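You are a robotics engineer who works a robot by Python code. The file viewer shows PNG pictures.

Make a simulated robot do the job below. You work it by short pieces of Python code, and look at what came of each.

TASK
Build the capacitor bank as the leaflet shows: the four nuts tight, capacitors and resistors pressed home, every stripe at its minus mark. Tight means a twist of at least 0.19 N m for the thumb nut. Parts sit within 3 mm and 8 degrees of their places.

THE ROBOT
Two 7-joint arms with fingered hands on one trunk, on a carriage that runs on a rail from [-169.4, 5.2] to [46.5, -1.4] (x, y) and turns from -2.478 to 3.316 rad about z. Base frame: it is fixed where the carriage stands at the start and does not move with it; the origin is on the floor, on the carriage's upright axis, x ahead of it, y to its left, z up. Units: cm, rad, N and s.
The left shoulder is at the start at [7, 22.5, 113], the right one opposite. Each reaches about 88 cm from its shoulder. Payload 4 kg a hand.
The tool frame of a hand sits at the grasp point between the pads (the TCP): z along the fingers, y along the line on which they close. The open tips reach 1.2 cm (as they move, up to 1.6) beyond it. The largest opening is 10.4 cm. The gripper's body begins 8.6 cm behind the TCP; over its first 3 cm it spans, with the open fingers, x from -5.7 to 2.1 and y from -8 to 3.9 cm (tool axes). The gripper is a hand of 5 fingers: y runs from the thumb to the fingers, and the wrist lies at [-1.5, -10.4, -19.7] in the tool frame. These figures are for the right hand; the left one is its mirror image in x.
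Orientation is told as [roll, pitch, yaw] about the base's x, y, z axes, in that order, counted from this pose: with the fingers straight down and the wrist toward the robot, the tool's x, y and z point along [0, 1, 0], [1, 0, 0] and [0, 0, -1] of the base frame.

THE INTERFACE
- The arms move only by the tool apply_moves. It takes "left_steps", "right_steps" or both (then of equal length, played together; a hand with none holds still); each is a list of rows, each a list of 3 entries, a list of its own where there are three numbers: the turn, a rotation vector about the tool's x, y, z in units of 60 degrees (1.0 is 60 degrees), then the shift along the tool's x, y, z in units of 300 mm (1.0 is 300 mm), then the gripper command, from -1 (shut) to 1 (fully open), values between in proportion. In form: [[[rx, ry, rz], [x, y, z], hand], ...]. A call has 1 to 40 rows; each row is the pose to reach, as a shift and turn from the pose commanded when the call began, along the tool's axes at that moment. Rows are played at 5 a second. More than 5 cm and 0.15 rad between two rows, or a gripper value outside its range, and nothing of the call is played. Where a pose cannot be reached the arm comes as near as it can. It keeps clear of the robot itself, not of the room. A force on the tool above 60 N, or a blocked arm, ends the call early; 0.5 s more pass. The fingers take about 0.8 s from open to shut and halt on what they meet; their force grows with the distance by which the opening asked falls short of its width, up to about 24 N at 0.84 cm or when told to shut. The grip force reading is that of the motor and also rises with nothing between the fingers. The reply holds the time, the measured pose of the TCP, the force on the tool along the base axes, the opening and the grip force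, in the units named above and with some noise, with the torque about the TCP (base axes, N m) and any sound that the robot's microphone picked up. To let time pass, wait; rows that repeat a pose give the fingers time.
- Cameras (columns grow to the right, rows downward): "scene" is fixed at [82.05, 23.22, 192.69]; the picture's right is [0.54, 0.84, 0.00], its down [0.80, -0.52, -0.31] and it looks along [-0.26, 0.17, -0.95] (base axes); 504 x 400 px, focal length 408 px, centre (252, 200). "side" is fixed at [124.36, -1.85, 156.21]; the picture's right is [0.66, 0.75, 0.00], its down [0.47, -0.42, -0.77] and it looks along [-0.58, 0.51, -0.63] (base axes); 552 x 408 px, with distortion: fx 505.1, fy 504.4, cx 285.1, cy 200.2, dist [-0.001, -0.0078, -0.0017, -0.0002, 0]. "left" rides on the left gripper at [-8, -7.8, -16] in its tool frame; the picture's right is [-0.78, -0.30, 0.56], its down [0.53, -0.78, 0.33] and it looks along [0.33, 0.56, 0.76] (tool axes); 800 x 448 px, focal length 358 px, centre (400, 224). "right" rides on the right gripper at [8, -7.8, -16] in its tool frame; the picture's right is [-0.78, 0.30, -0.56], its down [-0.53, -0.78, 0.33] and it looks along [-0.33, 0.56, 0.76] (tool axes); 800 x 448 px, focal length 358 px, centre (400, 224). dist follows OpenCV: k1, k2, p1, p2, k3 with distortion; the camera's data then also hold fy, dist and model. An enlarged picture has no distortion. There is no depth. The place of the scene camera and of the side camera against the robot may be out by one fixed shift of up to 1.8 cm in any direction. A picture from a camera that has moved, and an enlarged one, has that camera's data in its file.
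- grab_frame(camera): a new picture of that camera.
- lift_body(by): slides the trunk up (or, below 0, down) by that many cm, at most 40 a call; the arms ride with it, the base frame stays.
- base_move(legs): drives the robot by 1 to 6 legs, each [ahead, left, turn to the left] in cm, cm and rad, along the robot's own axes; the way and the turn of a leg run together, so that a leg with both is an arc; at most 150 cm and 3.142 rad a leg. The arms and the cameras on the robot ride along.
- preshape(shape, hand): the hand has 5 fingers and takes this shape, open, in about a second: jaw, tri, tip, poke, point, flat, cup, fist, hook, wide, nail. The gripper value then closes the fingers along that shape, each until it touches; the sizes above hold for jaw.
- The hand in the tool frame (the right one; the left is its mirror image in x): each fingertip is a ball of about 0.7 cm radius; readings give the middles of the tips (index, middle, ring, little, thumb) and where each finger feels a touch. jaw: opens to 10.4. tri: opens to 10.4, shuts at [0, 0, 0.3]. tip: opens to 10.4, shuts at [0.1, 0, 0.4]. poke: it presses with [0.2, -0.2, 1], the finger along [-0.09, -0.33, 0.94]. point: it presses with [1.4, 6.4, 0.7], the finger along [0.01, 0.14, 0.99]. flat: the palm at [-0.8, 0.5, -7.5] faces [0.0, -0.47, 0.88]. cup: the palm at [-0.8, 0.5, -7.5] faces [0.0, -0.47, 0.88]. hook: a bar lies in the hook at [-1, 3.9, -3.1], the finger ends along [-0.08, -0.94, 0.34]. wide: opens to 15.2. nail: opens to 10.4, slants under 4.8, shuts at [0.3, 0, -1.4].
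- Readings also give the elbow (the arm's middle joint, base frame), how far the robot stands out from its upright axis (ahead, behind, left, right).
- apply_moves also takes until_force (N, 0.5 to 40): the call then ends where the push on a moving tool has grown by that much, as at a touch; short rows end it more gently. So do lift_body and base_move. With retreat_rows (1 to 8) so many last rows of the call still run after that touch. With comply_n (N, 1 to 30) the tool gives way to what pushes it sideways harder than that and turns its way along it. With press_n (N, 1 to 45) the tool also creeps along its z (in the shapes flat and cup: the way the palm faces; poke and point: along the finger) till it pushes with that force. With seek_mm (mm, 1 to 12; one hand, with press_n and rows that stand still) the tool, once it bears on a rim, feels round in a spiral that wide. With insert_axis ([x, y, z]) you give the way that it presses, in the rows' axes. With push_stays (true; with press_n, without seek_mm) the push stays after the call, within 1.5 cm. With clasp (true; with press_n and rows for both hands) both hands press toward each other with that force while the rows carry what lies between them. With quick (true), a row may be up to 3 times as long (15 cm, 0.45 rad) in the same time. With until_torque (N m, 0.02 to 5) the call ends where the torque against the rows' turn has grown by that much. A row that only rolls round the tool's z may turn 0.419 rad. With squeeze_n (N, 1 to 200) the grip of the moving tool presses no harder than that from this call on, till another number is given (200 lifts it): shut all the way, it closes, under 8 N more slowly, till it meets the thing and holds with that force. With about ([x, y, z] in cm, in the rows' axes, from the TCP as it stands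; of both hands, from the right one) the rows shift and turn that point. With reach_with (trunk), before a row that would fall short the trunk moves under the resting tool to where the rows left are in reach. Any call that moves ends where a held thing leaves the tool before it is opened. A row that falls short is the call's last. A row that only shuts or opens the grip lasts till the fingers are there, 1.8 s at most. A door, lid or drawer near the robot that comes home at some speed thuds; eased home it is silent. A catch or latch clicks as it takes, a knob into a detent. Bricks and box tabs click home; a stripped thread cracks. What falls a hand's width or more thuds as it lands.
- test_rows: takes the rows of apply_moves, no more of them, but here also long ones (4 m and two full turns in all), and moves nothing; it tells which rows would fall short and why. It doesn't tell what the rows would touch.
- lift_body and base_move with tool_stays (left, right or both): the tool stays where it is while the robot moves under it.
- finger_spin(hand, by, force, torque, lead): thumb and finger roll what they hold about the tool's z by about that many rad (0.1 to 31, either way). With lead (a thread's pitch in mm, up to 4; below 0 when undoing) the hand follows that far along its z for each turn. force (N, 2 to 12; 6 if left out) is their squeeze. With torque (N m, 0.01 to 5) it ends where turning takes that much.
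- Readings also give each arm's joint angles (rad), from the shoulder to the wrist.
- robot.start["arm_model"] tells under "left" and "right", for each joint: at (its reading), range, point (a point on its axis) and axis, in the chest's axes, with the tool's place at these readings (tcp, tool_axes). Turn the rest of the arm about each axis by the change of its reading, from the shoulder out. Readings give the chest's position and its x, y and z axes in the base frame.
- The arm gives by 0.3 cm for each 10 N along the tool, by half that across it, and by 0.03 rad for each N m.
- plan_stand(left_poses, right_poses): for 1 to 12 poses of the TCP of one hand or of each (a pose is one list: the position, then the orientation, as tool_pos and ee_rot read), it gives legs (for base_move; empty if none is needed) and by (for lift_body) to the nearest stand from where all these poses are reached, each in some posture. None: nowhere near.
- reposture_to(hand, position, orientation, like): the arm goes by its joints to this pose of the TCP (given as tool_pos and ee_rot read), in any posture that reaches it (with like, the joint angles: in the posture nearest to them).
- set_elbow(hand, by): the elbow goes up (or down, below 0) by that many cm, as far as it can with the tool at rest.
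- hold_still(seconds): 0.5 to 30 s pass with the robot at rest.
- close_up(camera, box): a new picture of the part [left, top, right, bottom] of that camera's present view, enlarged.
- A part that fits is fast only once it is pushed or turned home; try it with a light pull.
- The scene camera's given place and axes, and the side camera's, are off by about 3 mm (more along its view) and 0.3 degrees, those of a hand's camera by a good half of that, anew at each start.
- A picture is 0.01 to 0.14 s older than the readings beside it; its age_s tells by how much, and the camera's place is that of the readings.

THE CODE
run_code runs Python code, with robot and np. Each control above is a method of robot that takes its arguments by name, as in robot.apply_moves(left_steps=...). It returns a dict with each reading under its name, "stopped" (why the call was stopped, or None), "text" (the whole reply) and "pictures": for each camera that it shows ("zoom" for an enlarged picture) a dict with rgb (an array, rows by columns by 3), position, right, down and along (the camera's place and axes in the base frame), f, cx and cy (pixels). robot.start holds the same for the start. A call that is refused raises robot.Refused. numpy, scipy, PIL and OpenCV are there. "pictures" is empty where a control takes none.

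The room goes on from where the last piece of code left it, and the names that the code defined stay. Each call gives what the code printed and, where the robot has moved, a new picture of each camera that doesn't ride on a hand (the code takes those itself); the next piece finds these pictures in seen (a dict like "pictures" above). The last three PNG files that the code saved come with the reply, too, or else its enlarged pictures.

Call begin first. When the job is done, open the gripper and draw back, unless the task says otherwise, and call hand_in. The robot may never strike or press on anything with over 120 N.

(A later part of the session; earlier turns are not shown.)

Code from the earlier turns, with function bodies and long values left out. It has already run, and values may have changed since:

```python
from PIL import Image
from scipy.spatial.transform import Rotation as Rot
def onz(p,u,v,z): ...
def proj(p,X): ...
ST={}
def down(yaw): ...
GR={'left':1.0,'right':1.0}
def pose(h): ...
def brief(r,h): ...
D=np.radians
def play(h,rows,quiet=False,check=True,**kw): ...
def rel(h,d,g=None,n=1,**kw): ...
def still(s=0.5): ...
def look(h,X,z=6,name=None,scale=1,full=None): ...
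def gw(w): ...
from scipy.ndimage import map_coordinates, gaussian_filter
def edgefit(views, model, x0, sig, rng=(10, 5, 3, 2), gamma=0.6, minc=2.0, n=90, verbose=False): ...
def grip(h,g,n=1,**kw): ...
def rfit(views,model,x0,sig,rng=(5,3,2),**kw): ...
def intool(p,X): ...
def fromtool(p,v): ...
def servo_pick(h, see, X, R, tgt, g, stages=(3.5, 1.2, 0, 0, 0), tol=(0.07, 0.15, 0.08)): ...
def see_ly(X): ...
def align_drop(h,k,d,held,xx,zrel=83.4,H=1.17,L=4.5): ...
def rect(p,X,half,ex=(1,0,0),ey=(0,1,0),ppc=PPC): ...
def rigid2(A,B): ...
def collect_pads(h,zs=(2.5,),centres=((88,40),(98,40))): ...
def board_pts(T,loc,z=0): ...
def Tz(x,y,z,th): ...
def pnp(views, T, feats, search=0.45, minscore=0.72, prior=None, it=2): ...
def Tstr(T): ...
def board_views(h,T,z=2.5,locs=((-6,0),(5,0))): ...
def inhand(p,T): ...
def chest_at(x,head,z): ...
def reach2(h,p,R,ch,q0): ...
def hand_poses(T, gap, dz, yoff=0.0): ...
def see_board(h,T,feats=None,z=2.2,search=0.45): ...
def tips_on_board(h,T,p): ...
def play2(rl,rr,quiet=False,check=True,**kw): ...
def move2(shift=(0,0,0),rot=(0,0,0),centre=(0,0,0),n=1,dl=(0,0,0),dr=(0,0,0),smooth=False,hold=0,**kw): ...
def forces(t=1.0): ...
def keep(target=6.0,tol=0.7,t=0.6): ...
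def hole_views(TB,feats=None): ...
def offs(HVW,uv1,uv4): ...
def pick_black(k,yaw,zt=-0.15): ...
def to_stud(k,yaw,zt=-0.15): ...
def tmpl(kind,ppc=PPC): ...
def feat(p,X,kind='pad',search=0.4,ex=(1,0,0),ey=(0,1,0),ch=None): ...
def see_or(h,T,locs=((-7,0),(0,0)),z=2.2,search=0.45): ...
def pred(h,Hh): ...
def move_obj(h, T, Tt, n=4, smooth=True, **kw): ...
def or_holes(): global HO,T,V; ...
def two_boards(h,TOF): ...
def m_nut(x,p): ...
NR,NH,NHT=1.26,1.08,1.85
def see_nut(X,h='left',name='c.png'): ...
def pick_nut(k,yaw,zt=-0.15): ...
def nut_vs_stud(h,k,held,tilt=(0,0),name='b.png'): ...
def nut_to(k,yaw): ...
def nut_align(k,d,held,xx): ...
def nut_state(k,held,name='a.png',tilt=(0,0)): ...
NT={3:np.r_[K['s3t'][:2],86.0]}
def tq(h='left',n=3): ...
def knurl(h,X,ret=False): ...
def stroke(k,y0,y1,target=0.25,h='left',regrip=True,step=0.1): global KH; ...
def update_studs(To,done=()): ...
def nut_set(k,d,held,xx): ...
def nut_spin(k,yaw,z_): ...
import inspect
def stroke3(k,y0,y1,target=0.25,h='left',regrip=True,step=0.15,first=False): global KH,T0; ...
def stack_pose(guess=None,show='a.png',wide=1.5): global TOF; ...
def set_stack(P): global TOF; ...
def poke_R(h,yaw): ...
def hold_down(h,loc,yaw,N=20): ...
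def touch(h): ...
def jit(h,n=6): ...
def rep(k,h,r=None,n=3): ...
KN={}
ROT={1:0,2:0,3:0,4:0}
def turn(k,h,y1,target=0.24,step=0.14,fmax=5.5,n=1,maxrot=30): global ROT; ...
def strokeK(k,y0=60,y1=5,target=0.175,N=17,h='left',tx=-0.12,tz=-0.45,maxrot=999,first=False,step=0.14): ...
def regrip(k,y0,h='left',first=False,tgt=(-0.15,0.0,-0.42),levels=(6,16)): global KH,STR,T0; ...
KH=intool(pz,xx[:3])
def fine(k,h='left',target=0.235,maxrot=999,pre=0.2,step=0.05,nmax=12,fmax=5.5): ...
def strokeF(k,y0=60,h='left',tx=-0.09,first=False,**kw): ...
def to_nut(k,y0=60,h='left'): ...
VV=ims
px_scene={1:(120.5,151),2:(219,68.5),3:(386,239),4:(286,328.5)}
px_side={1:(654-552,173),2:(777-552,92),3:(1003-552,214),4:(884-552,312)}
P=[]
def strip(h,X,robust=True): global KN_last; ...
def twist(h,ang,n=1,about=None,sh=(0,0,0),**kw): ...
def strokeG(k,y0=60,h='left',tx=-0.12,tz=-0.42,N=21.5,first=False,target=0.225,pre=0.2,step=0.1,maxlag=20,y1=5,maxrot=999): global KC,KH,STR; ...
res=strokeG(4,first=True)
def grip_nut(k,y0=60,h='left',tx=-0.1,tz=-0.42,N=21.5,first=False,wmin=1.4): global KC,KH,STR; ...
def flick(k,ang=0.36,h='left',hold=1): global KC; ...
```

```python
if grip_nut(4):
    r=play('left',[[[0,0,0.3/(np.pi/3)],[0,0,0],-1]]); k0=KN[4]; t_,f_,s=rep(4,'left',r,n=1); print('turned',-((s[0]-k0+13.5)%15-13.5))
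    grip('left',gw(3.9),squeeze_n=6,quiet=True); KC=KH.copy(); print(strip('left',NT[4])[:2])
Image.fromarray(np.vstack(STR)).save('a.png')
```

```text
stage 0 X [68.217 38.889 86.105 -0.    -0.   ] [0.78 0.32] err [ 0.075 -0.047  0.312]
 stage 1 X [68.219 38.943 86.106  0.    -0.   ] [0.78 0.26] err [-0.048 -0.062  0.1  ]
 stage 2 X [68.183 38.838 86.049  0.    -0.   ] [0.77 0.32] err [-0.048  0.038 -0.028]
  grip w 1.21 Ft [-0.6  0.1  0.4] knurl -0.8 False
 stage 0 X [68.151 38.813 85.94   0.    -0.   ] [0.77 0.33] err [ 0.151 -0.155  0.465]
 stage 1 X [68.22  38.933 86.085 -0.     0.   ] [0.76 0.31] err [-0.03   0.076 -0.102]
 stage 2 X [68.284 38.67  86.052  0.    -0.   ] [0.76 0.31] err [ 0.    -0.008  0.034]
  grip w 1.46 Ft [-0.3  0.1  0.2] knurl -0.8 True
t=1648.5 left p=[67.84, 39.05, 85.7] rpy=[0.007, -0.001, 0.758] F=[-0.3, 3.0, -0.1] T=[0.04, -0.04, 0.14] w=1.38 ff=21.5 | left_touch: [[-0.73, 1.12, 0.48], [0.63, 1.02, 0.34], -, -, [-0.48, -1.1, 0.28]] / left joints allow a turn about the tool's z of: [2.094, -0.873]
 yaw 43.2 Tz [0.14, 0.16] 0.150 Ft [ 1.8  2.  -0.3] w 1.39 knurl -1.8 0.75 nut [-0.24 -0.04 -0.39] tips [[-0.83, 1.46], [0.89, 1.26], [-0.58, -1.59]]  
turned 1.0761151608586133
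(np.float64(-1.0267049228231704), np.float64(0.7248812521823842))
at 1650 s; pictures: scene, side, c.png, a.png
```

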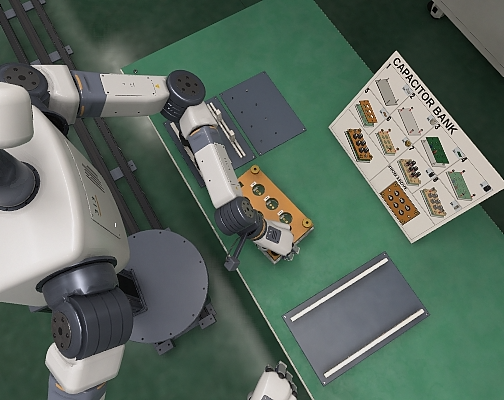

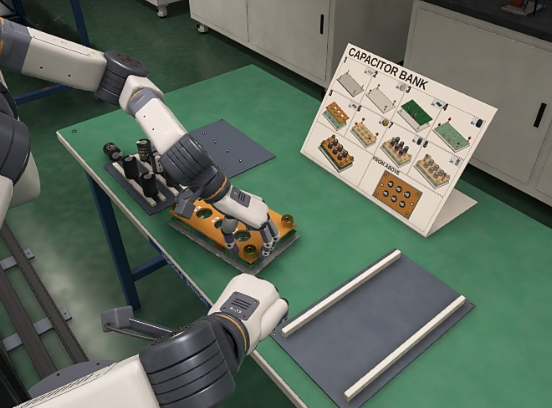

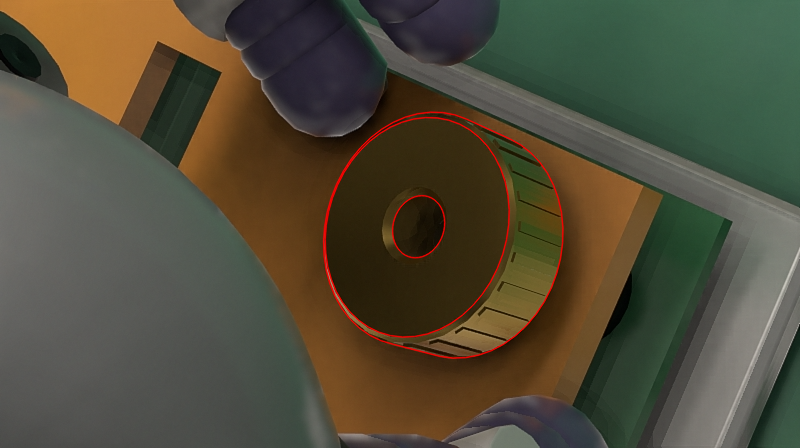

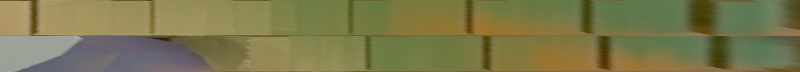

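```python
def strokeH(k,y0=60,h='left',tx=-0.17,tz=-0.42,N=22,first=False,target=0.23,pre=0.18,step=0.1,maxlag=21,y1=0,maxrot=999,wmin=1.42):
    if not grip_nut(k,y0,h,tx,tz,N,first,wmin): return None
    ft=pose(h)[1].T@np.array(ST[h+'_mean force']); ya=ST[h+'_ee_rot'][2]; rot0=ROT[k]; peak=0; i=0; res=False
    while ST[h+'_ee_rot'][2]>D(y1):
        sh=[0,np.clip(0.01*ft[1],-0.04,0.04),0]
        k0=KN[k]; r=twist(h,pre if i==0 else step,n=2 if i==0 else 1,sh=sh,quiet=True); i+=1
        if ST[h+'_gripper_width']<1.2 or np.hypot(*r[h+'_contact_force'][:2])>5.5: brief(r,h); res=None; break
        t_,f_,s=rep(k,h,r,n=2); ft=pose(h)[1].T@f_; peak=max(peak,t_)
        dk=-((s[0]-k0+11)%15-11)
        if s[1]>0.5: KN[k]=s[0]; ROT[k]+=dk
        lag=np.degrees(ya-ST[h+'_ee_rot'][2])-(ROT[k]-rot0)
        print('      nut turned %.1f total %.1f lag %.1f'%(dk,ROT[k],lag))
        if t_>target or ROT[k]>maxrot: res=True; break
        if ST[h+'_gripper_width']<1.3 or np.hypot(*f_[:2])>4.2 or abs(f_[2])>6 or lag>maxlag or t_<peak-0.06 or s[1]<0.5: break
    grip(h,gw(3.9),squeeze_n=6,quiet=True); return res
for y0 in (48,36):
    res=strokeH(4,y0,y1=-10,maxrot=60); print('RES',res)
    if res is not False: break
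Image.fromarray(np.vstack(STR)).save('a.png')
```

```text
stage 0 X [68.163 38.908 86.124  0.    -0.   ] [0.78 0.3 ] err [ 0.275 -0.105  0.448]
 stage 1 X [68.219 38.804 86.066  0.     0.   ] [0.77 0.27] err [-0.028 -0.059  0.022]
  grip w 1.49 Ft [-0.1 -1.4 -0.2] knurl -1.2 True
 yaw 37.7 Tz [0.05, 0.08, 0.03] 0.053 Ft [ 1.9 -1.2 -0.2] w 1.47 knurl -1.4 0.74 nut [-0.16 -0.02 -0.4 ] tips [[-0.81, 1.56], [0.91, 1.41], [-0.03, -1.55]]  
      nut turned 0.1 total 46.9 lag 10.0
 yaw 32.1 Tz [0.07, 0.1, 0.11] 0.093 Ft [ 2.2 -1.5 -0.4] w 1.48 knurl -1.4 0.66 nut [-0.15  0.01 -0.41] tips [[-0.98, 1.52], [0.92, 1.4], [-0.25, -1.57]]  
      nut turned 0.0 total 47.0 lag 15.6
 yaw 26.6 Tz [0.22, 0.22, 0.19] 0.210 Ft [ 0.5 -0.6  0.1] w 1.45 knurl -1.9 0.74 nut [-0.13  0.   -0.4 ] tips [[-0.98, 1.52], [0.97, 1.44], [-0.09, -1.54]]  
      nut turned 0.5 total 47.5 lag 20.5
 yaw 21.3 Tz [0.26, 0.25, 0.21] 0.240 Ft [ 2.  -1.5 -0.1] w 1.45 knurl -6.1 0.73 nut [-0.11 -0.03 -0.4 ] tips [[-0.98, 1.52], [0.9, 1.4], [-0.11, -1.61]]  
      nut turned 4.2 total 51.6 lag 21.7
RES True
at 1664 s; pictures: scene, side, c.png, a.png
```

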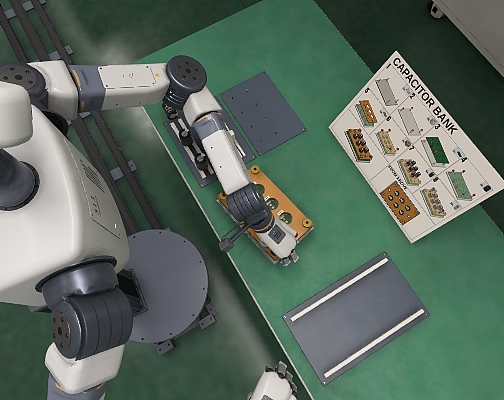

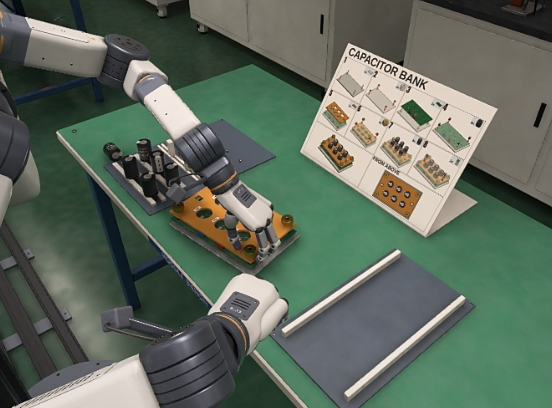

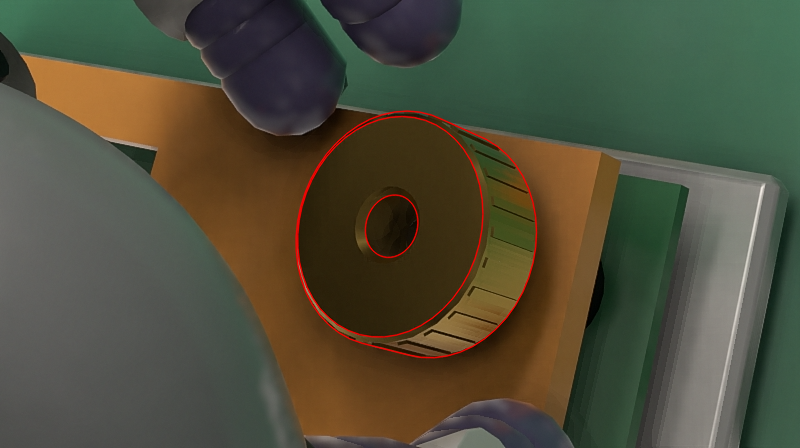

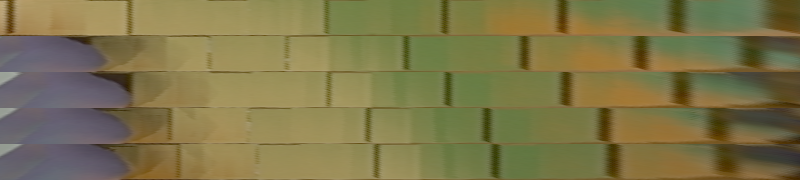

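```python
to_nut(3,55)
first=True
for y0 in (55,48):
    res=strokeH(3,y0,y1=-5,first=first,maxlag=24); first=False; print('RES',res)
    if res is not False: break
Image.fromarray(np.vstack(STR)).save('a.png')
```

```text
nut 3 [66.297 50.168 86.088] [0.66 0.27]
left q [ 1.176  0.051 -1.552  1.443  0.625 -1.152  1.061] margin [1.79 0.45 1.01 1.07 2.24 0.86 1.94] elbow [27.4, 39.64, 112.24] chest z 125.21
 stage 0 X [66.328 50.236 86.137 -0.    -0.   ] [0.76 0.27] err [0.283 0.061 1.846]
 stage 1 X [66.328 50.271 86.135 -0.    -0.   ] [0.76 0.24] err [-0.097  0.062  0.66 ]
 stage 2 X [66.468 50.371 86.042  0.     0.   ] [0.75 0.22] err [ 0.037 -0.061  0.016]
  grip w 1.53 Ft [-1.  -0.4 -0.2] knurl 3.9 True
 yaw 44.7 Tz [0.1, 0.08, 0.1] 0.093 Ft [-0.7 -0.9 -0.7] w 1.4 knurl 2.7 0.68 nut [-0.07 -0.02 -0.41] tips [[-0.99, 1.3], [0.87, 1.49], [-0.23, -1.61]]  
      nut turned 1.3 total 1.3 lag 8.9
 yaw 39.2 Tz [0.13, 0.12, 0.12] 0.123 Ft [-0.8 -2.7 -0.9] w 1.36 knurl -4.7 0.70 nut [-0.01 -0.04 -0.41] tips [[-0.97, 1.18], [0.87, 1.49], [-0.09, -1.64]]  
      nut turned 7.3 total 8.6 lag 7.1
 yaw 33.4 Tz [0.08, 0.15, 0.08] 0.103 Ft [-2.3 -1.9 -0.2] w 1.35 knurl 5.0 0.73 nut [-0.01 -0.04 -0.41] tips [[-0.97, 1.18], [0.87, 1.49], [-0.09, -1.64]]  
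      nut turned 5.4 total 14.0 lag 7.6
 yaw 27.6 Tz [0.16, 0.17, 0.13] 0.153 Ft [-4.8 -2.  -0.7] w 1.33 knurl -2.1 0.73 nut [ 0.07 -0.05 -0.41] tips [[-0.92, 1.19], [0.82, 1.59], [-0.03, -1.72]]  
      nut turned 7.0 total 21.0 lag 6.3
RES False
 stage 0 X [66.375 50.442 86.197  0.    -0.   ] [0.78 0.29] err [-0.045 -0.286  0.317]
 stage 1 X [66.323 50.144 86.103 -0.    -0.   ] [0.76 0.32] err [-0.01  -0.005 -0.013]
  grip w 1.58 Ft [-0.4 -0.9 -0.6] knurl -2.0 True
 yaw 38.0 Tz [0.1, 0.08, 0.11] 0.097 Ft [ 2.   0.1 -0. ] w 1.49 knurl -2.6 0.89 nut [-0.27 -0.03 -0.44] tips [[-0.9, 1.54], [0.9, 1.33], [-0.14, -1.56]]  
      nut turned 0.5 total 21.5 lag 9.2
 yaw 32.2 Tz [0.15, 0.15, 0.15] 0.150 Ft [ 2.  -1.3 -0.6] w 1.48 knurl 5.2 0.87 nut [-0.22 -0.04 -0.44] tips [[-0.9, 1.54], [0.93, 1.39], [-0.03, -1.58]]  
      nut turned 7.3 total 28.8 lag 7.8
 yaw 26.3 Tz [0.21, 0.13, 0.15] 0.163 Ft [-0.5 -1.2 -0.3] w 1.48 knurl -0.6 0.87 nut [-0.17 -0.02 -0.44] tips [[-0.9, 1.54], [1.08, 1.3], [0.03, -1.63]]  
      nut turned 5.8 total 34.6 lag 7.9
 yaw 20.8 Tz [0.2, 0.15, 0.16] 0.170 Ft [-2.8 -1.6  0.1] w 1.49 knurl -6.6 0.86 nut [-0.17 -0.01 -0.43] tips [[-0.98, 1.39], [1.08, 1.3], [0.04, -1.64]]  
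      nut turned 6.0 total 40.6 lag 7.3
 yaw 14.8 Tz [0.2, 0.13, 0.21] 0.180 Ft [-2.2 -2.7  0. ] w 1.5 knurl 2.5 0.85 nut [-0.16 -0.03 -0.44] tips [[-0.87, 1.36], [1.08, 1.3], [0.14, -1.58]]  
      nut turned 5.9 total 46.5 lag 7.5
 yaw 9.6 Tz [0.22, 0.2, 0.18] 0.200 Ft [-0.9 -0.9  0.1] w 1.55 knurl -2.2 0.85 nut [-0.15 -0.01 -0.44] tips [[-0.87, 1.36], [1.08, 1.3], [-0.04, -1.61]]  
      nut turned 4.7 total 51.2 lag 8.0
 yaw 3.4 Tz [0.21, 0.18, 0.22] 0.203 Ft [-2.1 -1.3  0.2] w 1.56 knurl -6.1 0.81 nut [-0.19 -0.02 -0.44] tips [[-0.9, 1.49], [1.08, 1.3], [-0.04, -1.61]]  
      nut turned 3.9 total 55.1 lag 10.2
 yaw -2.0 Tz [0.26, 0.24, 0.23] 0.243 Ft [ 0.6  0.3 -0.3] w 1.51 knurl 3.6 0.80 nut [-0.22 -0.02 -0.44] tips [[-0.9, 1.49], [0.95, 1.4], [-0.04, -1.61]]  
      nut turned 5.3 total 60.4 lag 10.4
RES True
at 1704 s; pictures: scene, side, c.png, a.png
```

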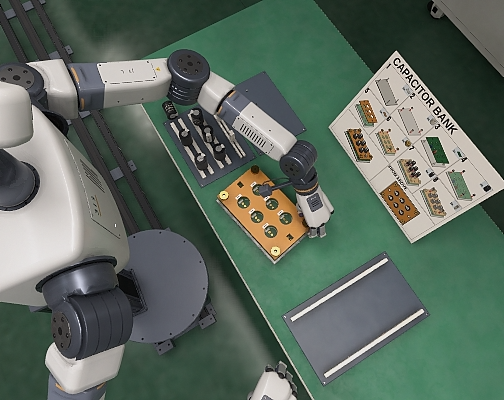

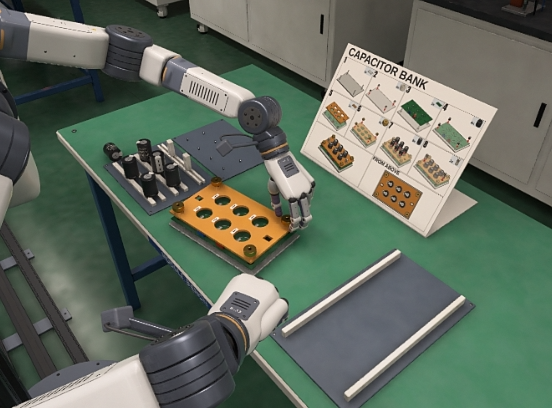

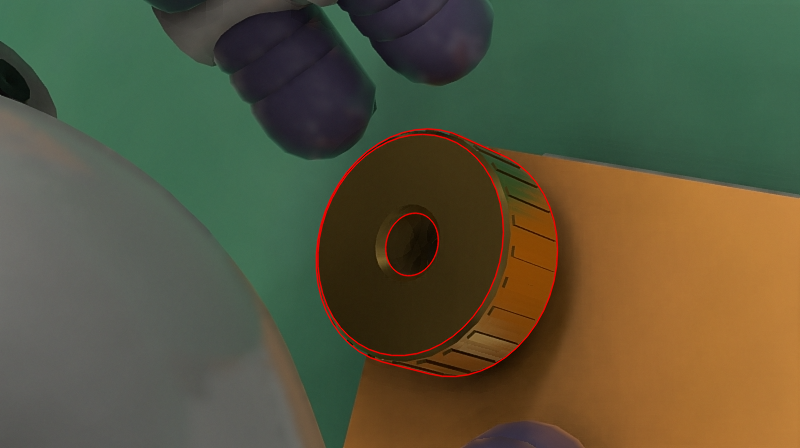

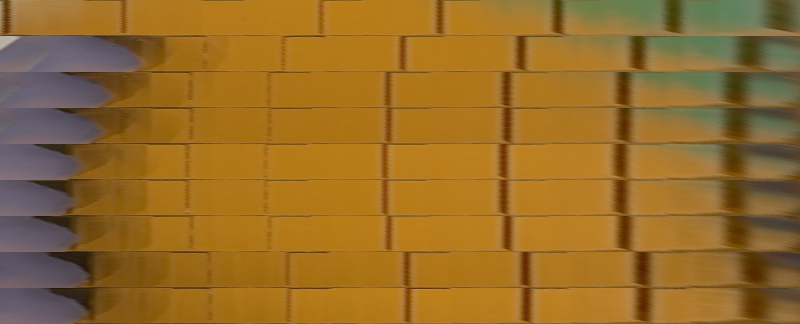

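```python
to_nut(2,55); ROT[2]=0
first=True
for y0 in (55,45):
    res=strokeH(2,y0,y1=-5,first=first,maxlag=24); first=False; print('RES',res)
    if res is not False: break
Image.fromarray(np.vstack(STR)).save('a.png')
```

```text
nut 2 [45.537 46.929 86.133] [0.7 0.3]
left q [ 1.187  0.665 -1.641  2.049  0.583 -1.101  1.119] margin [1.78 1.07 0.92 0.46 2.28 0.91 1.88] elbow [6.74, 36.78, 114.55] chest z 125.17
 stage 0 X [45.625 46.956 86.195  0.    -0.   ] [0.78 0.32] err [-0.026  0.033  2.047]
 stage 1 X [45.673 46.909 86.032  0.     0.   ] [0.76 0.35] err [-0.004  0.026  0.536]
 stage 2 X [45.579 46.899 86.07   0.     0.   ] [0.78 0.27] err [ 0.008 -0.069  0.036]
  grip w 1.54 Ft [ 0.3 -0.2  0.2] knurl -3.0 True
 yaw 45.3 Tz [0.09, 0.13, 0.13] 0.117 Ft [ 2.6 -0.8 -0.5] w 1.51 knurl -5.5 0.84 nut [-0.18 -0.05 -0.4 ] tips [[-0.86, 1.52], [1.04, 1.26], [-0.08, -1.71]]  
      nut turned 2.5 total 2.5 lag 7.4
 yaw 39.3 Tz [0.12, 0.08, 0.15] 0.117 Ft [ 2.6 -1.  -0.4] w 1.51 knurl -2.2 0.84 nut [-0.13 -0.1  -0.4 ] tips [[-0.81, 1.41], [0.84, 1.21], [0.07, -1.71]]  
      nut turned -3.3 total -0.8 lag 16.6
 yaw 33.7 Tz [0.16, 0.14, 0.14] 0.147 Ft [ 0.9 -2.6 -0.6] w 1.43 knurl 6.2 0.82 nut [-0.18 -0.11 -0.39] tips [[-0.9, 1.41], [0.84, 1.21], [0.07, -1.71]]  
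      nut turned 6.6 total 5.8 lag 15.7
 yaw 28.0 Tz [0.18, 0.15, 0.17] 0.167 Ft [ 1.8 -3.4 -0.1] w 1.43 knurl 3.5 0.81 nut [-0.23 -0.11 -0.4 ] tips [[-0.9, 1.41], [0.84, 1.21], [-0.07, -1.74]]  
      nut turned 2.6 total 8.5 lag 18.7
 yaw 22.3 Tz [0.16, 0.17, 0.15] 0.160 Ft [ 2.1 -2.1 -0.3] w 1.44 knurl -1.3 0.80 nut [-0.23 -0.1  -0.4 ] tips [[-0.9, 1.41], [0.84, 1.21], [-0.07, -1.74]]  
      nut turned 4.8 total 13.3 lag 19.6
 yaw 16.4 Tz [0.18, 0.19, 0.17] 0.180 Ft [ 1.7 -1.8  0.1] w 1.42 knurl -5.9 0.78 nut [-0.26 -0.1  -0.39] tips [[-0.9, 1.41], [0.84, 1.21], [-0.07, -1.74]]  
      nut turned 4.7 total 17.9 lag 20.9
 yaw 10.7 Tz [0.2, 0.17, 0.18] 0.183 Ft [ 3.  -1.1  0.2] w 1.46 knurl 4.5 0.77 nut [-0.24 -0.1  -0.39] tips [[-0.9, 1.41], [0.87, 1.38], [-0.07, -1.74]]  
      nut turned 4.6 total 22.5 lag 22.0
t=1727.9 left p=[45.48, 47.53, 85.73] rpy=[0.007, -0.001, 0.085] F=[3.6, 8.9, 0.5] T=[-0.01, 0.0, 0.06] w=1.24 ff=21.7 | left_touch: [[-0.91, 0.93, 0.39], [0.49, 0.43, 0.34], -, -, [0.72, -0.62, -0.19]] / left joints allow a turn about the tool's z of: [2.793, 0.0]
RES None
at 1730 s; pictures: scene, side, c.png, a.png
```

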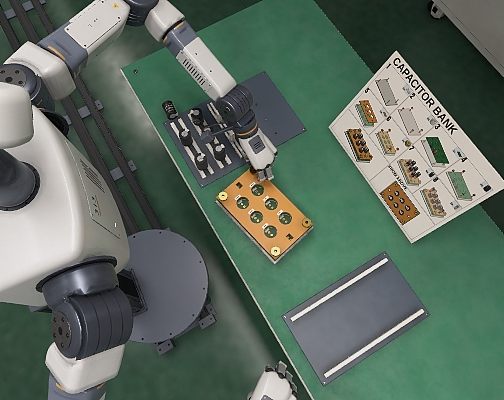

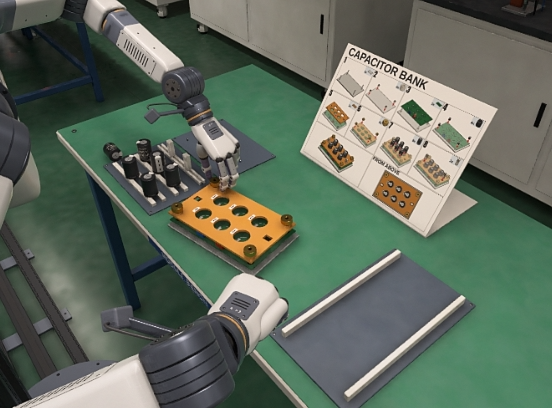

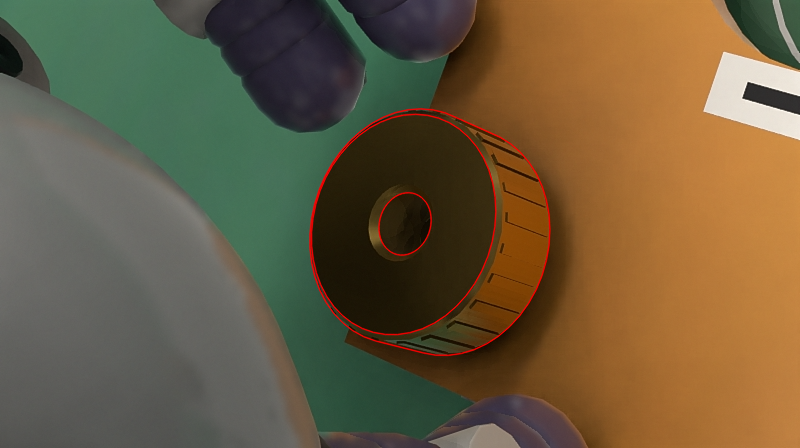

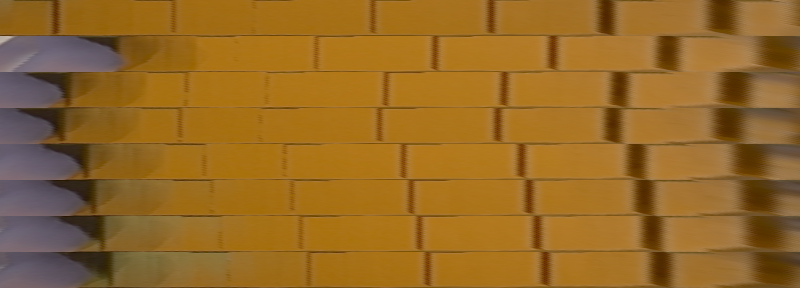

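```python
rel('left',[0,0,1.5],n=2,quiet=True); still(); xx,q,pz=see_nut(NT[2]+[-0.1,-0.3,0]); print(xx[:3],q); NT[2][:2]=xx[:2]; KC=intool(pz,xx[:3]); print('nut2 knurl',strip('left',NT[2])[:2])
NT[1][:2]+=[0,-0.3]
to_nut(1,55); ROT[1]=0
res=strokeH(1,55,y1=15,first=True,maxlag=21,maxrot=12); print('RES',res)
Image.fromarray(np.vstack(STR)).save('a.png')
```

```text
[45.392 46.579 86.185] [0.67 0.45]
nut2 knurl (np.float64(5.526389593597059), np.float64(0.8115133010230985))
nut 1 [47.478 35.235 86.141] [0.74 0.27]
left q [ 1.223  0.552 -1.85   2.323  0.386 -1.356  1.485] margin [1.74 0.95 0.72 0.19 2.48 0.65 1.52] elbow [10.51, 38.73, 114.3] chest z 125.33
 stage 0 X [47.361 35.19  86.166  0.    -0.   ] [0.75 0.35] err [-0.046 -0.278  2.007]
 stage 1 X [47.561 35.247 86.102  0.    -0.   ] [0.76 0.3 ] err [ 0.061 -0.052  0.632]
 stage 2 X [47.658 35.098 86.093 -0.    -0.   ] [0.78 0.27] err [-0.04   0.089  0.04 ]
 stage 3 X [47.471 35.142 86.103  0.    -0.   ] [0.76 0.35] err [-0.037 -0.014  0.049]
  grip w 1.44 Ft [ 0.  -0.1  0.1] knurl -6.5 True
 yaw 44.8 Tz [0.11, 0.16, 0.22] 0.163 Ft [ 2.9 -0.9 -0.4] w 1.36 knurl -7.4 0.83 nut [-0.27 -0.01 -0.39] tips [[-0.96, 1.52], [0.94, 1.27], [-0.22, -1.62]]  
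      nut turned 0.9 total 0.9 lag 9.3
 yaw 39.3 Tz [0.19, 0.21, 0.22] 0.207 Ft [ 2.5 -1.5 -0.5] w 1.41 knurl 1.8 0.84 nut [-0.17  0.02 -0.38] tips [[-0.96, 1.52], [1.0, 1.29], [-0.08, -1.63]]  
      nut turned 5.8 total 6.7 lag 9.0
 yaw 33.6 Tz [0.23, 0.26, 0.2] 0.230 Ft [ 1.6 -2.8 -1. ] w 1.44 knurl -4.2 0.82 nut [-0.13  0.   -0.39] tips [[-0.96, 1.52], [1.0, 1.29], [-0.04, -1.56]]  
      nut turned 6.0 total 12.7 lag 8.8
RES True
at 1750 s; pictures: scene, side, c.png, a.png
```

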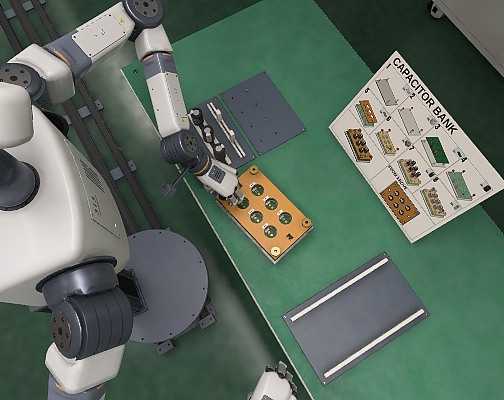

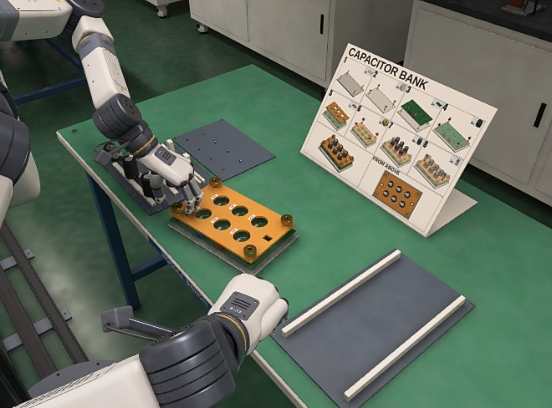

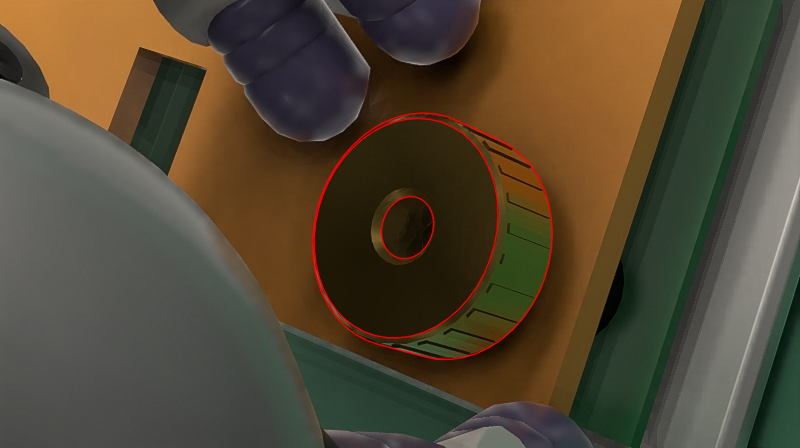

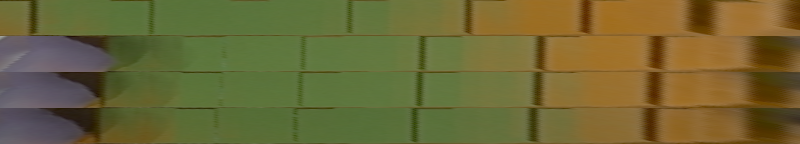

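```python
def grip_nut(k,y0=60,h='left',tx=-0.1,tz=-0.42,N=0.75,first=False,wmin=1.4):
    global KH,KC,STR
    for att in range(3):
        xx,pz=servo_pick(h,lambda X:see_nut(X,h),NT[k],down(D(y0)),(tx,-0.02,tz),gw(3.9),stages=(2.0,0.6,0,0,0) if first else (0.4,0,0,0),tol=(0.05,0.08,0.07)); first=False
        KH=intool(pz,xx[:3]); KC=KH.copy(); NT[k][:2]=xx[:2]; s=strip(h,NT[k]); STR=[s[2]]; KN[k]=s[0]
        good=True
        for n_ in (6,13,200):
            r=grip(h,gw(N),squeeze_n=n_,n=(1 if n_==6 else 2),quiet=True)
            if abs(r[h+'_contact_force'][2])>8 or ST[h+'_gripper_width']<1.2: good=False; break
        ft=pose(h)[1].T@np.array(r[h+'_contact_force'])
        good=good and ST[h+'_gripper_width']>=wmin and abs(ft[0])<2.8
        print('  grip w',ST[h+'_gripper_width'],'ff',ST[h+'_finger_force'],'Ft',ft.round(1),'knurl %.1f'%s[0],good)
        if good: return True
        grip(h,gw(3.9),squeeze_n=6,quiet=True)
    return False
to_nut(2,55); ROT[2]=0
res=strokeH(2,55,y1=-5,first=True,maxlag=21,N=0.72,tx=-0.13,target=0.24); print('RES',res)
Image.fromarray(np.vstack(STR)).save('a.png')
```

```text
nut 2 [45.407 46.638 86.129] [0.77 0.32]
left q [ 1.408  0.641 -1.897  2.061  0.593 -0.997  1.304] margin [1.56 1.04 0.67 0.45 2.27 1.01 1.7 ] elbow [7.83, 38.91, 119.68] chest z 125.04
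 stage 0 X [45.427 46.582 86.134  0.    -0.   ] [0.73 0.33] err [ 0.211 -0.078  2.114]
 stage 1 X [45.439 46.536 86.142  0.    -0.   ] [0.77 0.3 ] err [-0.014 -0.043  0.595]
 stage 2 X [45.567 46.542 86.061 -0.    -0.   ] [0.73 0.35] err [-0.015 -0.07  -0.035]
  grip w 1.51 ff 23.2 Ft [ 0.2 -1.  -0.7] knurl 5.0 True
 yaw 45.2 Tz [0.08, 0.13, 0.11] 0.107 Ft [ 2.7 -0.7 -0.1] w 1.47 knurl 4.3 0.91 nut [-0.24 -0.05 -0.46] tips [[-0.94, 1.57], [0.86, 1.32], [-0.21, -1.74]]  
      nut turned 0.7 total 0.7 lag 9.1
 yaw 39.2 Tz [0.22, 0.17, 0.2] 0.197 Ft [ 2.7 -1.7 -0.4] w 1.43 knurl 0.7 0.90 nut [-0.21 -0.05 -0.46] tips [[-0.91, 1.39], [1.03, 1.31], [-0.19, -1.64]]  
      nut turned 3.6 total 4.3 lag 11.5
 yaw 33.5 Tz [0.2, 0.2, 0.24] 0.213 Ft [-1.1 -2.5  0.2] w 1.46 knurl -3.2 0.87 nut [-0.15 -0.05 -0.46] tips [[-0.87, 1.51], [1.03, 1.31], [-0.12, -1.56]]  
      nut turned 3.9 total 8.2 lag 13.2
 yaw 28.0 Tz [0.24, 0.24, 0.21] 0.230 Ft [-1.1 -3.2  0. ] w 1.47 knurl 5.5 0.83 nut [-0.13 -0.05 -0.46] tips [[-0.87, 1.51], [1.03, 1.31], [-0.07, -1.73]]  
      nut turned 6.3 total 14.6 lag 12.4
 yaw 22.2 Tz [0.25, 0.27, 0.25] 0.257 Ft [-1.2 -2.9 -0.1] w 1.46 knurl -0.1 0.84 nut [-0.13 -0.04 -0.46] tips [[-0.87, 1.51], [1.02, 1.3], [-0.07, -1.73]]  
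      nut turned 5.6 total 20.1 lag 12.7
RES True
at 1770 s; pictures: scene, side, c.png, a.png
```

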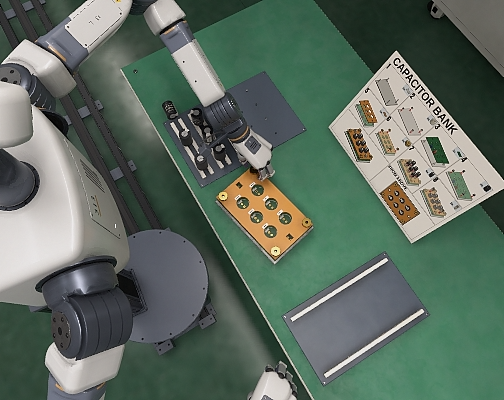

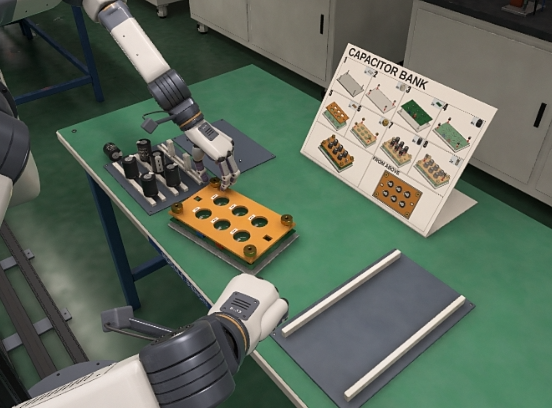

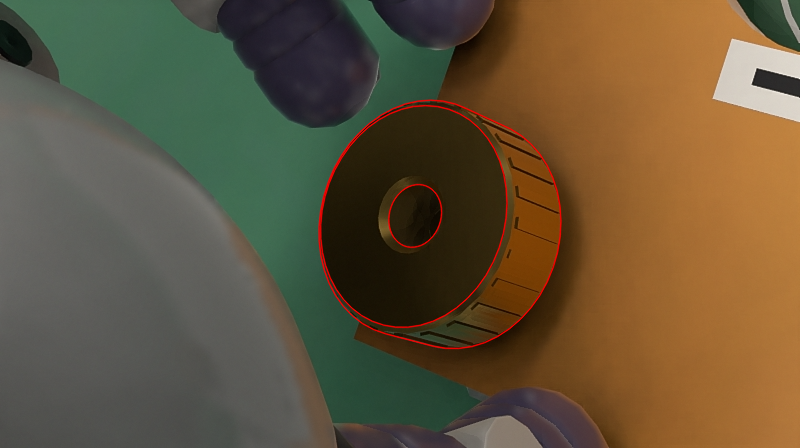

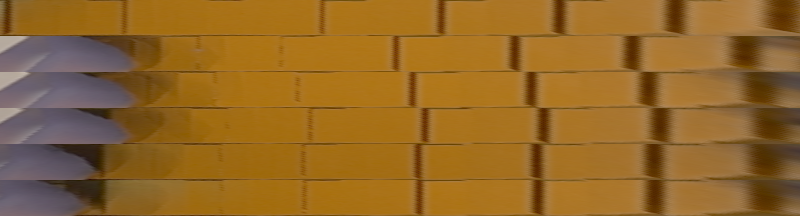

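```python
for k in (4,3):
    to_nut(k,55); ROT[k]=0
    res=strokeH(k,55,y1=-5,first=True,maxlag=22,N=0.72,tx=-0.13,tz=-0.44,target=0.24); print('RES',k,res)
    if res is None: break
Image.fromarray(np.vstack(STR)).save('a.png')
```

```text
nut 4 [68.21  38.842 86.039] [0.65 0.38]
left q [ 1.292 -0.059 -1.787  1.676  0.618 -1.293  1.466] margin [1.68 0.34 0.78 0.84 2.24 0.71 1.54] elbow [30.9, 40.14, 115.45] chest z 125.26
 stage 0 X [68.191 38.787 86.042  0.    -0.   ] [0.75 0.25] err [-0.032 -0.044  1.744]
 stage 1 X [68.179 38.872 86.047 -0.     0.   ] [0.76 0.3 ] err [-0.014  0.049  0.635]
 stage 2 X [68.191 38.845 86.044  0.     0.   ] [0.72 0.25] err [ 0.034  0.068 -0.026]
  grip w 1.49 ff 23.6 Ft [0.5 1.  0.3] knurl -6.0 True
 yaw 44.6 Tz [0.08, 0.11, 0.11] 0.100 Ft [-0.1  1.2 -0.1] w 1.52 knurl -6.7 0.77 nut [-0.09  0.01 -0.47] tips [[-0.84, 1.5], [1.0, 1.42], [-0.15, -1.54]]  
      nut turned 0.7 total 0.7 lag 9.5
 yaw 39.2 Tz [0.22, 0.21, 0.24] 0.223 Ft [ 0.7 -0.9  0.1] w 1.43 knurl 6.0 0.71 nut [-0.13 -0.   -0.46] tips [[-1.01, 1.3], [0.91, 1.38], [-0.09, -1.61]]  
      nut turned 2.3 total 3.1 lag 12.5
 yaw 33.0 Tz [0.21, 0.2, 0.17] 0.193 Ft [-3.6 -0.3  0.1] w 1.43 knurl 2.0 0.70 nut [ 0.14 -0.07 -0.45] tips [[-0.85, 1.11], [0.84, 1.53], [-0.11, -1.76]]  
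      nut turned 4.0 total 7.0 lag 14.7
t=1787.0 left p=[68.12, 38.66, 85.53] rpy=[-0.004, -0.003, 0.485] F=[3.3, -4.8, 0.1] T=[-0.01, 0.0, 0.26] w=1.43 ff=20.8 | left_touch: [[-0.58, 0.85, 0.38], [0.76, 1.17, 0.44], -, -, [0.14, -1.19, 0.16]] / left joints allow a turn about the tool's z of: [0.524, -1.222]
RES 4 None
at 1789 s; pictures: scene, side, c.png, a.png
```

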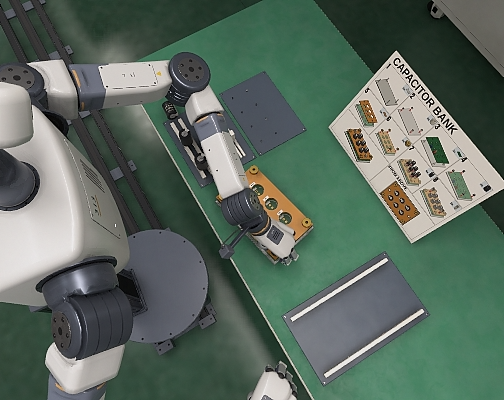

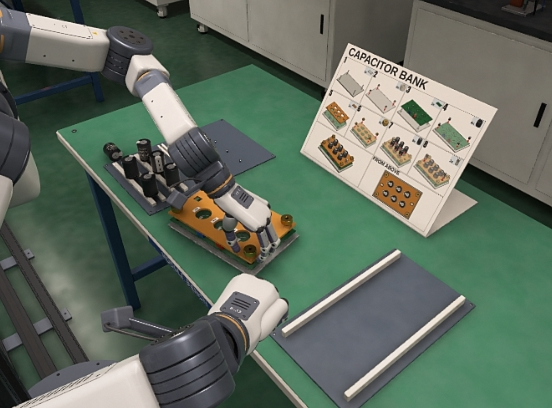

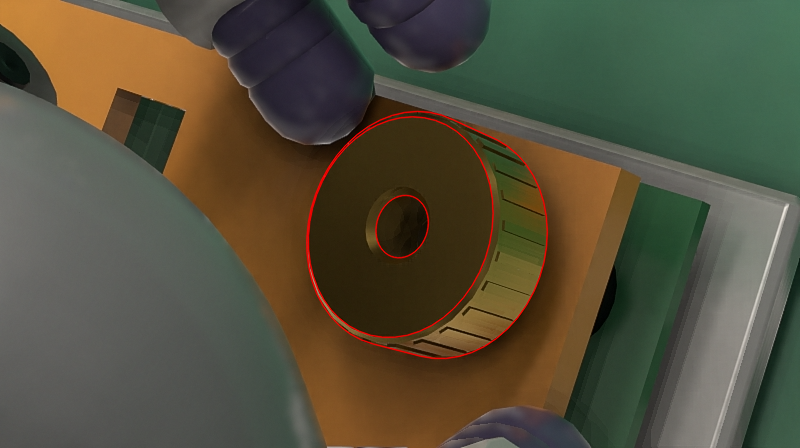

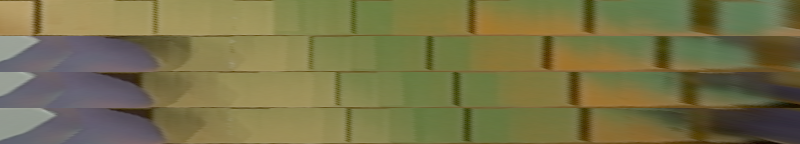

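```python
KC=KH.copy(); KFIN={}; KFIN[4]=strip('left',NT[4])[0]; print(KFIN)
for k in (3,1):
    to_nut(k,55); ROT[k]=0
    res=strokeH(k,55,y1=-5,first=True,maxlag=22,N=0.72,tx=-0.15,tz=-0.44,target=0.24,maxrot=11); KC=KH.copy(); KFIN[k]=strip('left',NT[k])[0]; print('RES',k,res,KFIN)
    if res is None: break
Image.fromarray(np.vstack(STR)).save('a.png')
```

```text
{4: np.float64(2.773274651191992)}
nut 3 [66.198 50.349 86.036] [0.66 0.26]
left q [ 1.251  0.049 -1.649  1.452  0.681 -1.112  1.143] margin [1.72 0.45 0.92 1.06 2.18 0.9  1.86] elbow [27.36, 40.65, 114.35] chest z 125.32
 stage 0 X [66.193 50.27  86.104  0.    -0.   ] [0.72 0.35] err [-0.112 -0.26   1.941]
 stage 1 X [66.156 50.195 86.022  0.    -0.   ] [0.75 0.25] err [-0.027  0.055  0.497]
 stage 2 X [66.121 50.278 86.124  0.     0.   ] [0.76 0.35] err [-0.005 -0.016  0.083]
 stage 3 X [66.301 50.238 86.034 -0.    -0.   ] [0.74 0.29] err [-0.031 -0.047 -0.085]
 stage 4 X [66.115 50.207 86.1   -0.     0.   ] [0.74 0.3 ] err [-0.005  0.073  0.049]
  grip w 1.72 ff 21.8 Ft [ 0.7 -0.   0. ] knurl 5.2 True
 yaw 45.1 Tz [0.04, 0.12, 0.08] 0.080 Ft [ 2.5 -1.3  0.2] w 1.6 knurl 5.1 0.82 nut [-0.22  0.03 -0.4 ] tips [[-0.82, 1.53], [0.73, 1.55], [0.0, -1.56]]  
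      nut turned 0.0 total 0.0 lag 10.2
 yaw 39.2 Tz [0.12, 0.09, 0.14] 0.117 Ft [ 2.8 -1.3 -0.7] w 1.61 knurl 5.1 0.78 nut [-0.23  0.03 -0.41] tips [[-0.82, 1.53], [0.8, 1.36], [-0.23, -1.65]]  
      nut turned 0.1 total 0.1 lag 16.0
 yaw 33.5 Tz [0.19, 0.13, 0.16] 0.160 Ft [ 1.5 -2.2  0.3] w 1.58 knurl 4.5 0.87 nut [-0.19  0.04 -0.41] tips [[-0.82, 1.53], [0.95, 1.46], [-0.08, -1.57]]  
      nut turned 0.6 total 0.7 lag 21.1
 yaw 28.1 Tz [0.21, 0.23, 0.2] 0.213 Ft [ 1.4 -3.4 -0.4] w 1.51 knurl 0.3 0.84 nut [-0.17  0.01 -0.41] tips [[-0.82, 1.53], [1.0, 1.3], [0.15, -1.62]]  
      nut turned 4.2 total 4.9 lag 22.2
RES 3 False {4: np.float64(2.773274651191992), 3: np.float64(0.20737513719883532)}
nut 1 [47.546 35.191 85.994] [0.73 0.26]
left q [ 1.176  0.553 -1.806  2.316  0.382 -1.374  1.442] margin [1.79 0.95 0.76 0.2  2.48 0.63 1.56] elbow [10.39, 38.09, 113.79] chest z 125.36
 stage 0 X [47.637 35.36  86.188  0.     0.   ] [0.71 0.52] err [-0.033 -0.045  2.002]
 stage 1 X [47.688 35.266 86.086  0.     0.   ] [0.8  0.25] err [-0.064 -0.016  0.578]
 stage 2 X [47.599 35.07  86.032 -0.    -0.   ] [0.81 0.28] err [0.025 0.075 0.014]
  grip w 1.64 ff 23.9 Ft [-0.1 -1.  -0.5] knurl -3.9 True
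 yaw 44.7 Tz [0.03, 0.05, 0.1] 0.060 Ft [ 0.9 -1.   0.5] w 1.54 knurl -3.5 0.78 nut [-0.13  0.06 -0.43] tips [[-0.9, 1.5], [0.98, 1.54], [-0.06, -1.52]]  
      nut turned -0.3 total -0.3 lag 10.5
 yaw 39.1 Tz [0.18, 0.18, 0.21] 0.190 Ft [ 2.5 -1.3  0.4] w 1.48 knurl -4.6 0.87 nut [-0.13  0.03 -0.42] tips [[-0.9, 1.5], [0.92, 1.43], [-0.14, -1.62]]  
      nut turned 1.1 total 0.7 lag 15.0
 yaw 33.6 Tz [0.22, 0.23, 0.22] 0.223 Ft [ 1.7 -1.8  1.3] w 1.5 knurl 5.4 0.84 nut [-0.15  0.01 -0.42] tips [[-0.84, 1.45], [0.9, 1.43], [0.05, -1.7]]  
      nut turned 5.0 total 5.8 lag 15.5
 yaw 27.9 Tz [0.27, 0.27, 0.26] 0.267 Ft [ 2.4 -1.7  1.1] w 1.5 knurl 0.1 0.82 nut [-0.14  0.01 -0.42] tips [[-0.84, 1.45], [0.89, 1.31], [0.12, -1.59]]  
      nut turned 5.3 total 11.1 lag 15.8
RES 1 True {4: np.float64(2.773274651191992), 3: np.float64(0.20737513719883532), 1: np.float64(0.8331575596572522)}
at 1830 s; pictures: scene, side, c.png, a.png
```

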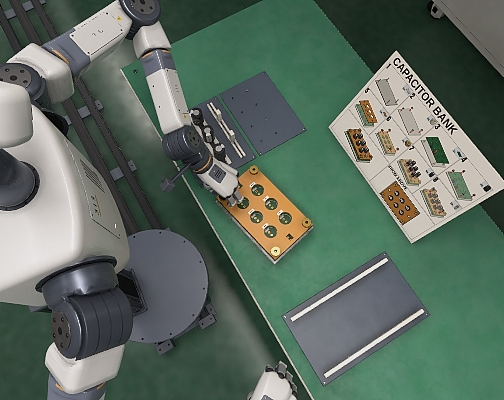

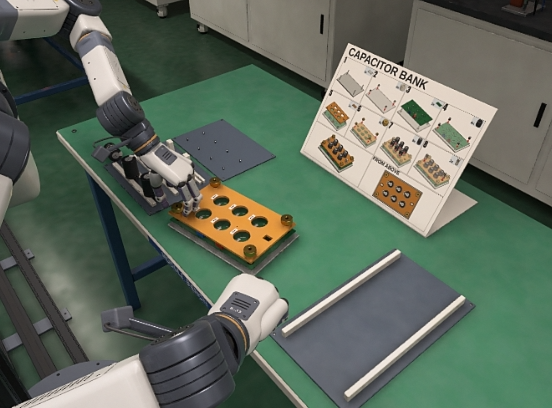

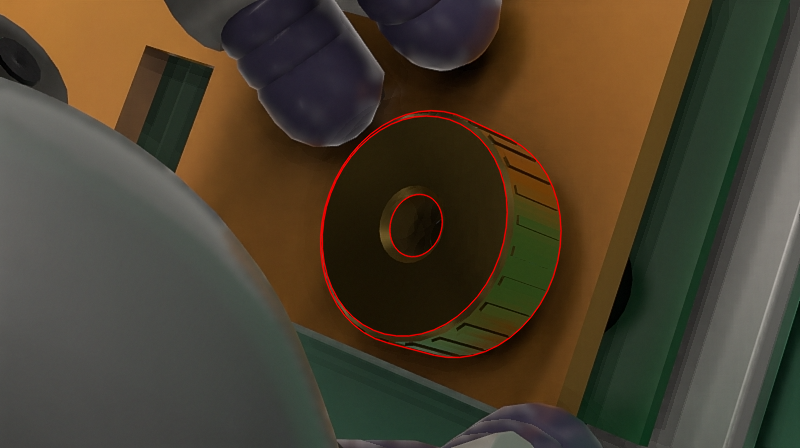

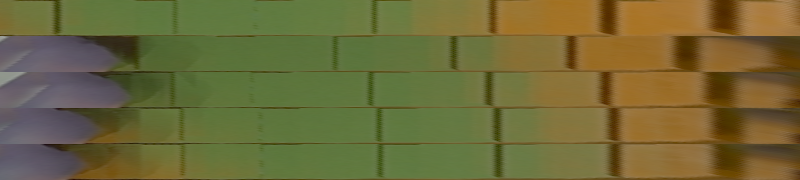

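```python
to_nut(3,48); ROT[3]=0
res=strokeH(3,48,y1=-5,first=True,maxlag=22,N=0.72,tx=-0.15,tz=-0.44,target=0.245,maxrot=11); KC=KH.copy(); KFIN[3]=strip('left',NT[3])[0]; print('RES',res,KFIN)
if res is not None:
    to_nut(2,48); ROT[2]=0
    res=strokeH(2,48,y1=-5,first=True,maxlag=20,N=0.72,tx=-0.13,tz=-0.44,target=0.215,maxrot=4); KC=KH.copy(); KFIN[2]=strip('left',NT[2])[0]; print('RES',res,KFIN)
```

```text
nut 3 [66.183 50.265 86.078] [0.69 0.29]
left q [ 1.381  0.052 -1.81   1.442  0.817 -0.923  1.105] margin [1.59 0.45 0.76 1.07 2.05 1.08 1.9 ] elbow [27.53, 41.73, 118.36] chest z 125.22
 stage 0 X [66.162 50.156 86.209  0.     0.   ] [0.73 0.31] err [ 0.009 -0.045  1.684]
 stage 1 X [66.176 50.26  86.137  0.     0.   ] [0.74 0.34] err [0.031 0.071 0.588]
 stage 2 X [66.134 50.202 86.063  0.     0.   ] [0.76 0.3 ] err [-0.102 -0.015  0.052]
 stage 3 X [66.18  50.258 86.09   0.    -0.   ] [0.77 0.26] err [-0.007 -0.03  -0.049]
  grip w 1.34 ff 13.2 Ft [ 0.2 -0.5 -0.5] knurl -0.2 False
 stage 0 X [66.131 50.342 86.179 -0.    -0.   ] [0.72 0.33] err [ 0.15  -0.122  0.363]
 stage 1 X [66.223 50.2   86.097  0.    -0.   ] [0.77 0.29] err [ 0.065 -0.008  0.006]
 stage 2 X [66.054 50.266 86.09   0.    -0.   ] [0.76 0.3 ] err [-0.058 -0.005 -0.019]
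 stage 3 X [66.055 50.268 86.088  0.    -0.   ] [0.75 0.3 ] err [-0.057 -0.003 -0.017]
  grip w 1.48 ff 23.1 Ft [ 0.9 -0.4  0.9] knurl -0.3 True
 yaw 38.2 Tz [0.05, 0.05, 0.05] 0.050 Ft [2.6 0.4 0.3] w 1.43 knurl -0.2 0.81 nut [-0.29 -0.1  -0.45] tips [[-0.9, 1.47], [0.98, 1.34], [-0.21, -1.74]]  
      nut turned -0.1 total -0.1 lag 10.0
 yaw 32.5 Tz [0.12, 0.12, 0.12] 0.120 Ft [ 2.9 -1.   0.2] w 1.45 knurl -0.5 0.81 nut [-0.26 -0.11 -0.45] tips [[-0.81, 1.4], [0.8, 1.31], [-0.21, -1.74]]  
      nut turned 0.3 total 0.2 lag 15.5
 yaw 26.8 Tz [0.18, 0.21, 0.21] 0.200 Ft [ 2.1 -2.1  0. ] w 1.46 knurl -1.3 0.84 nut [-0.24 -0.11 -0.45] tips [[-0.81, 1.39], [0.9, 1.3], [-0.11, -1.68]]  
      nut turned 0.8 total 1.0 lag 20.3
 yaw 21.0 Tz [0.23, 0.24, 0.25] 0.240 Ft [ 1.7 -2.6  0.2] w 1.46 knurl -5.8 0.80 nut [-0.24 -0.11 -0.45] tips [[-0.88, 1.43], [0.9, 1.3], [0.05, -1.69]]  
      nut turned 4.5 total 5.5 lag 21.7
t=1857.8 left p=[66.51, 50.64, 85.86] rpy=[0.004, -0.013, 0.262] F=[6.6, 9.0, 0.7] T=[0.05, 0.0, 0.0] w=0.73 ff=10.0 | left_touch: [[-0.68, 0.42, 0.36], -, -, -, [0.89, 0.17, 0.16]] / left joints allow a turn about the tool's z of: [0.0, 0.0]
RES None {4: np.float64(2.773274651191992), 3: np.float64(7.086659946304693), 1: np.float64(0.8331575596572522)}
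at 1860 s; pictures: scene, side, c.png
```

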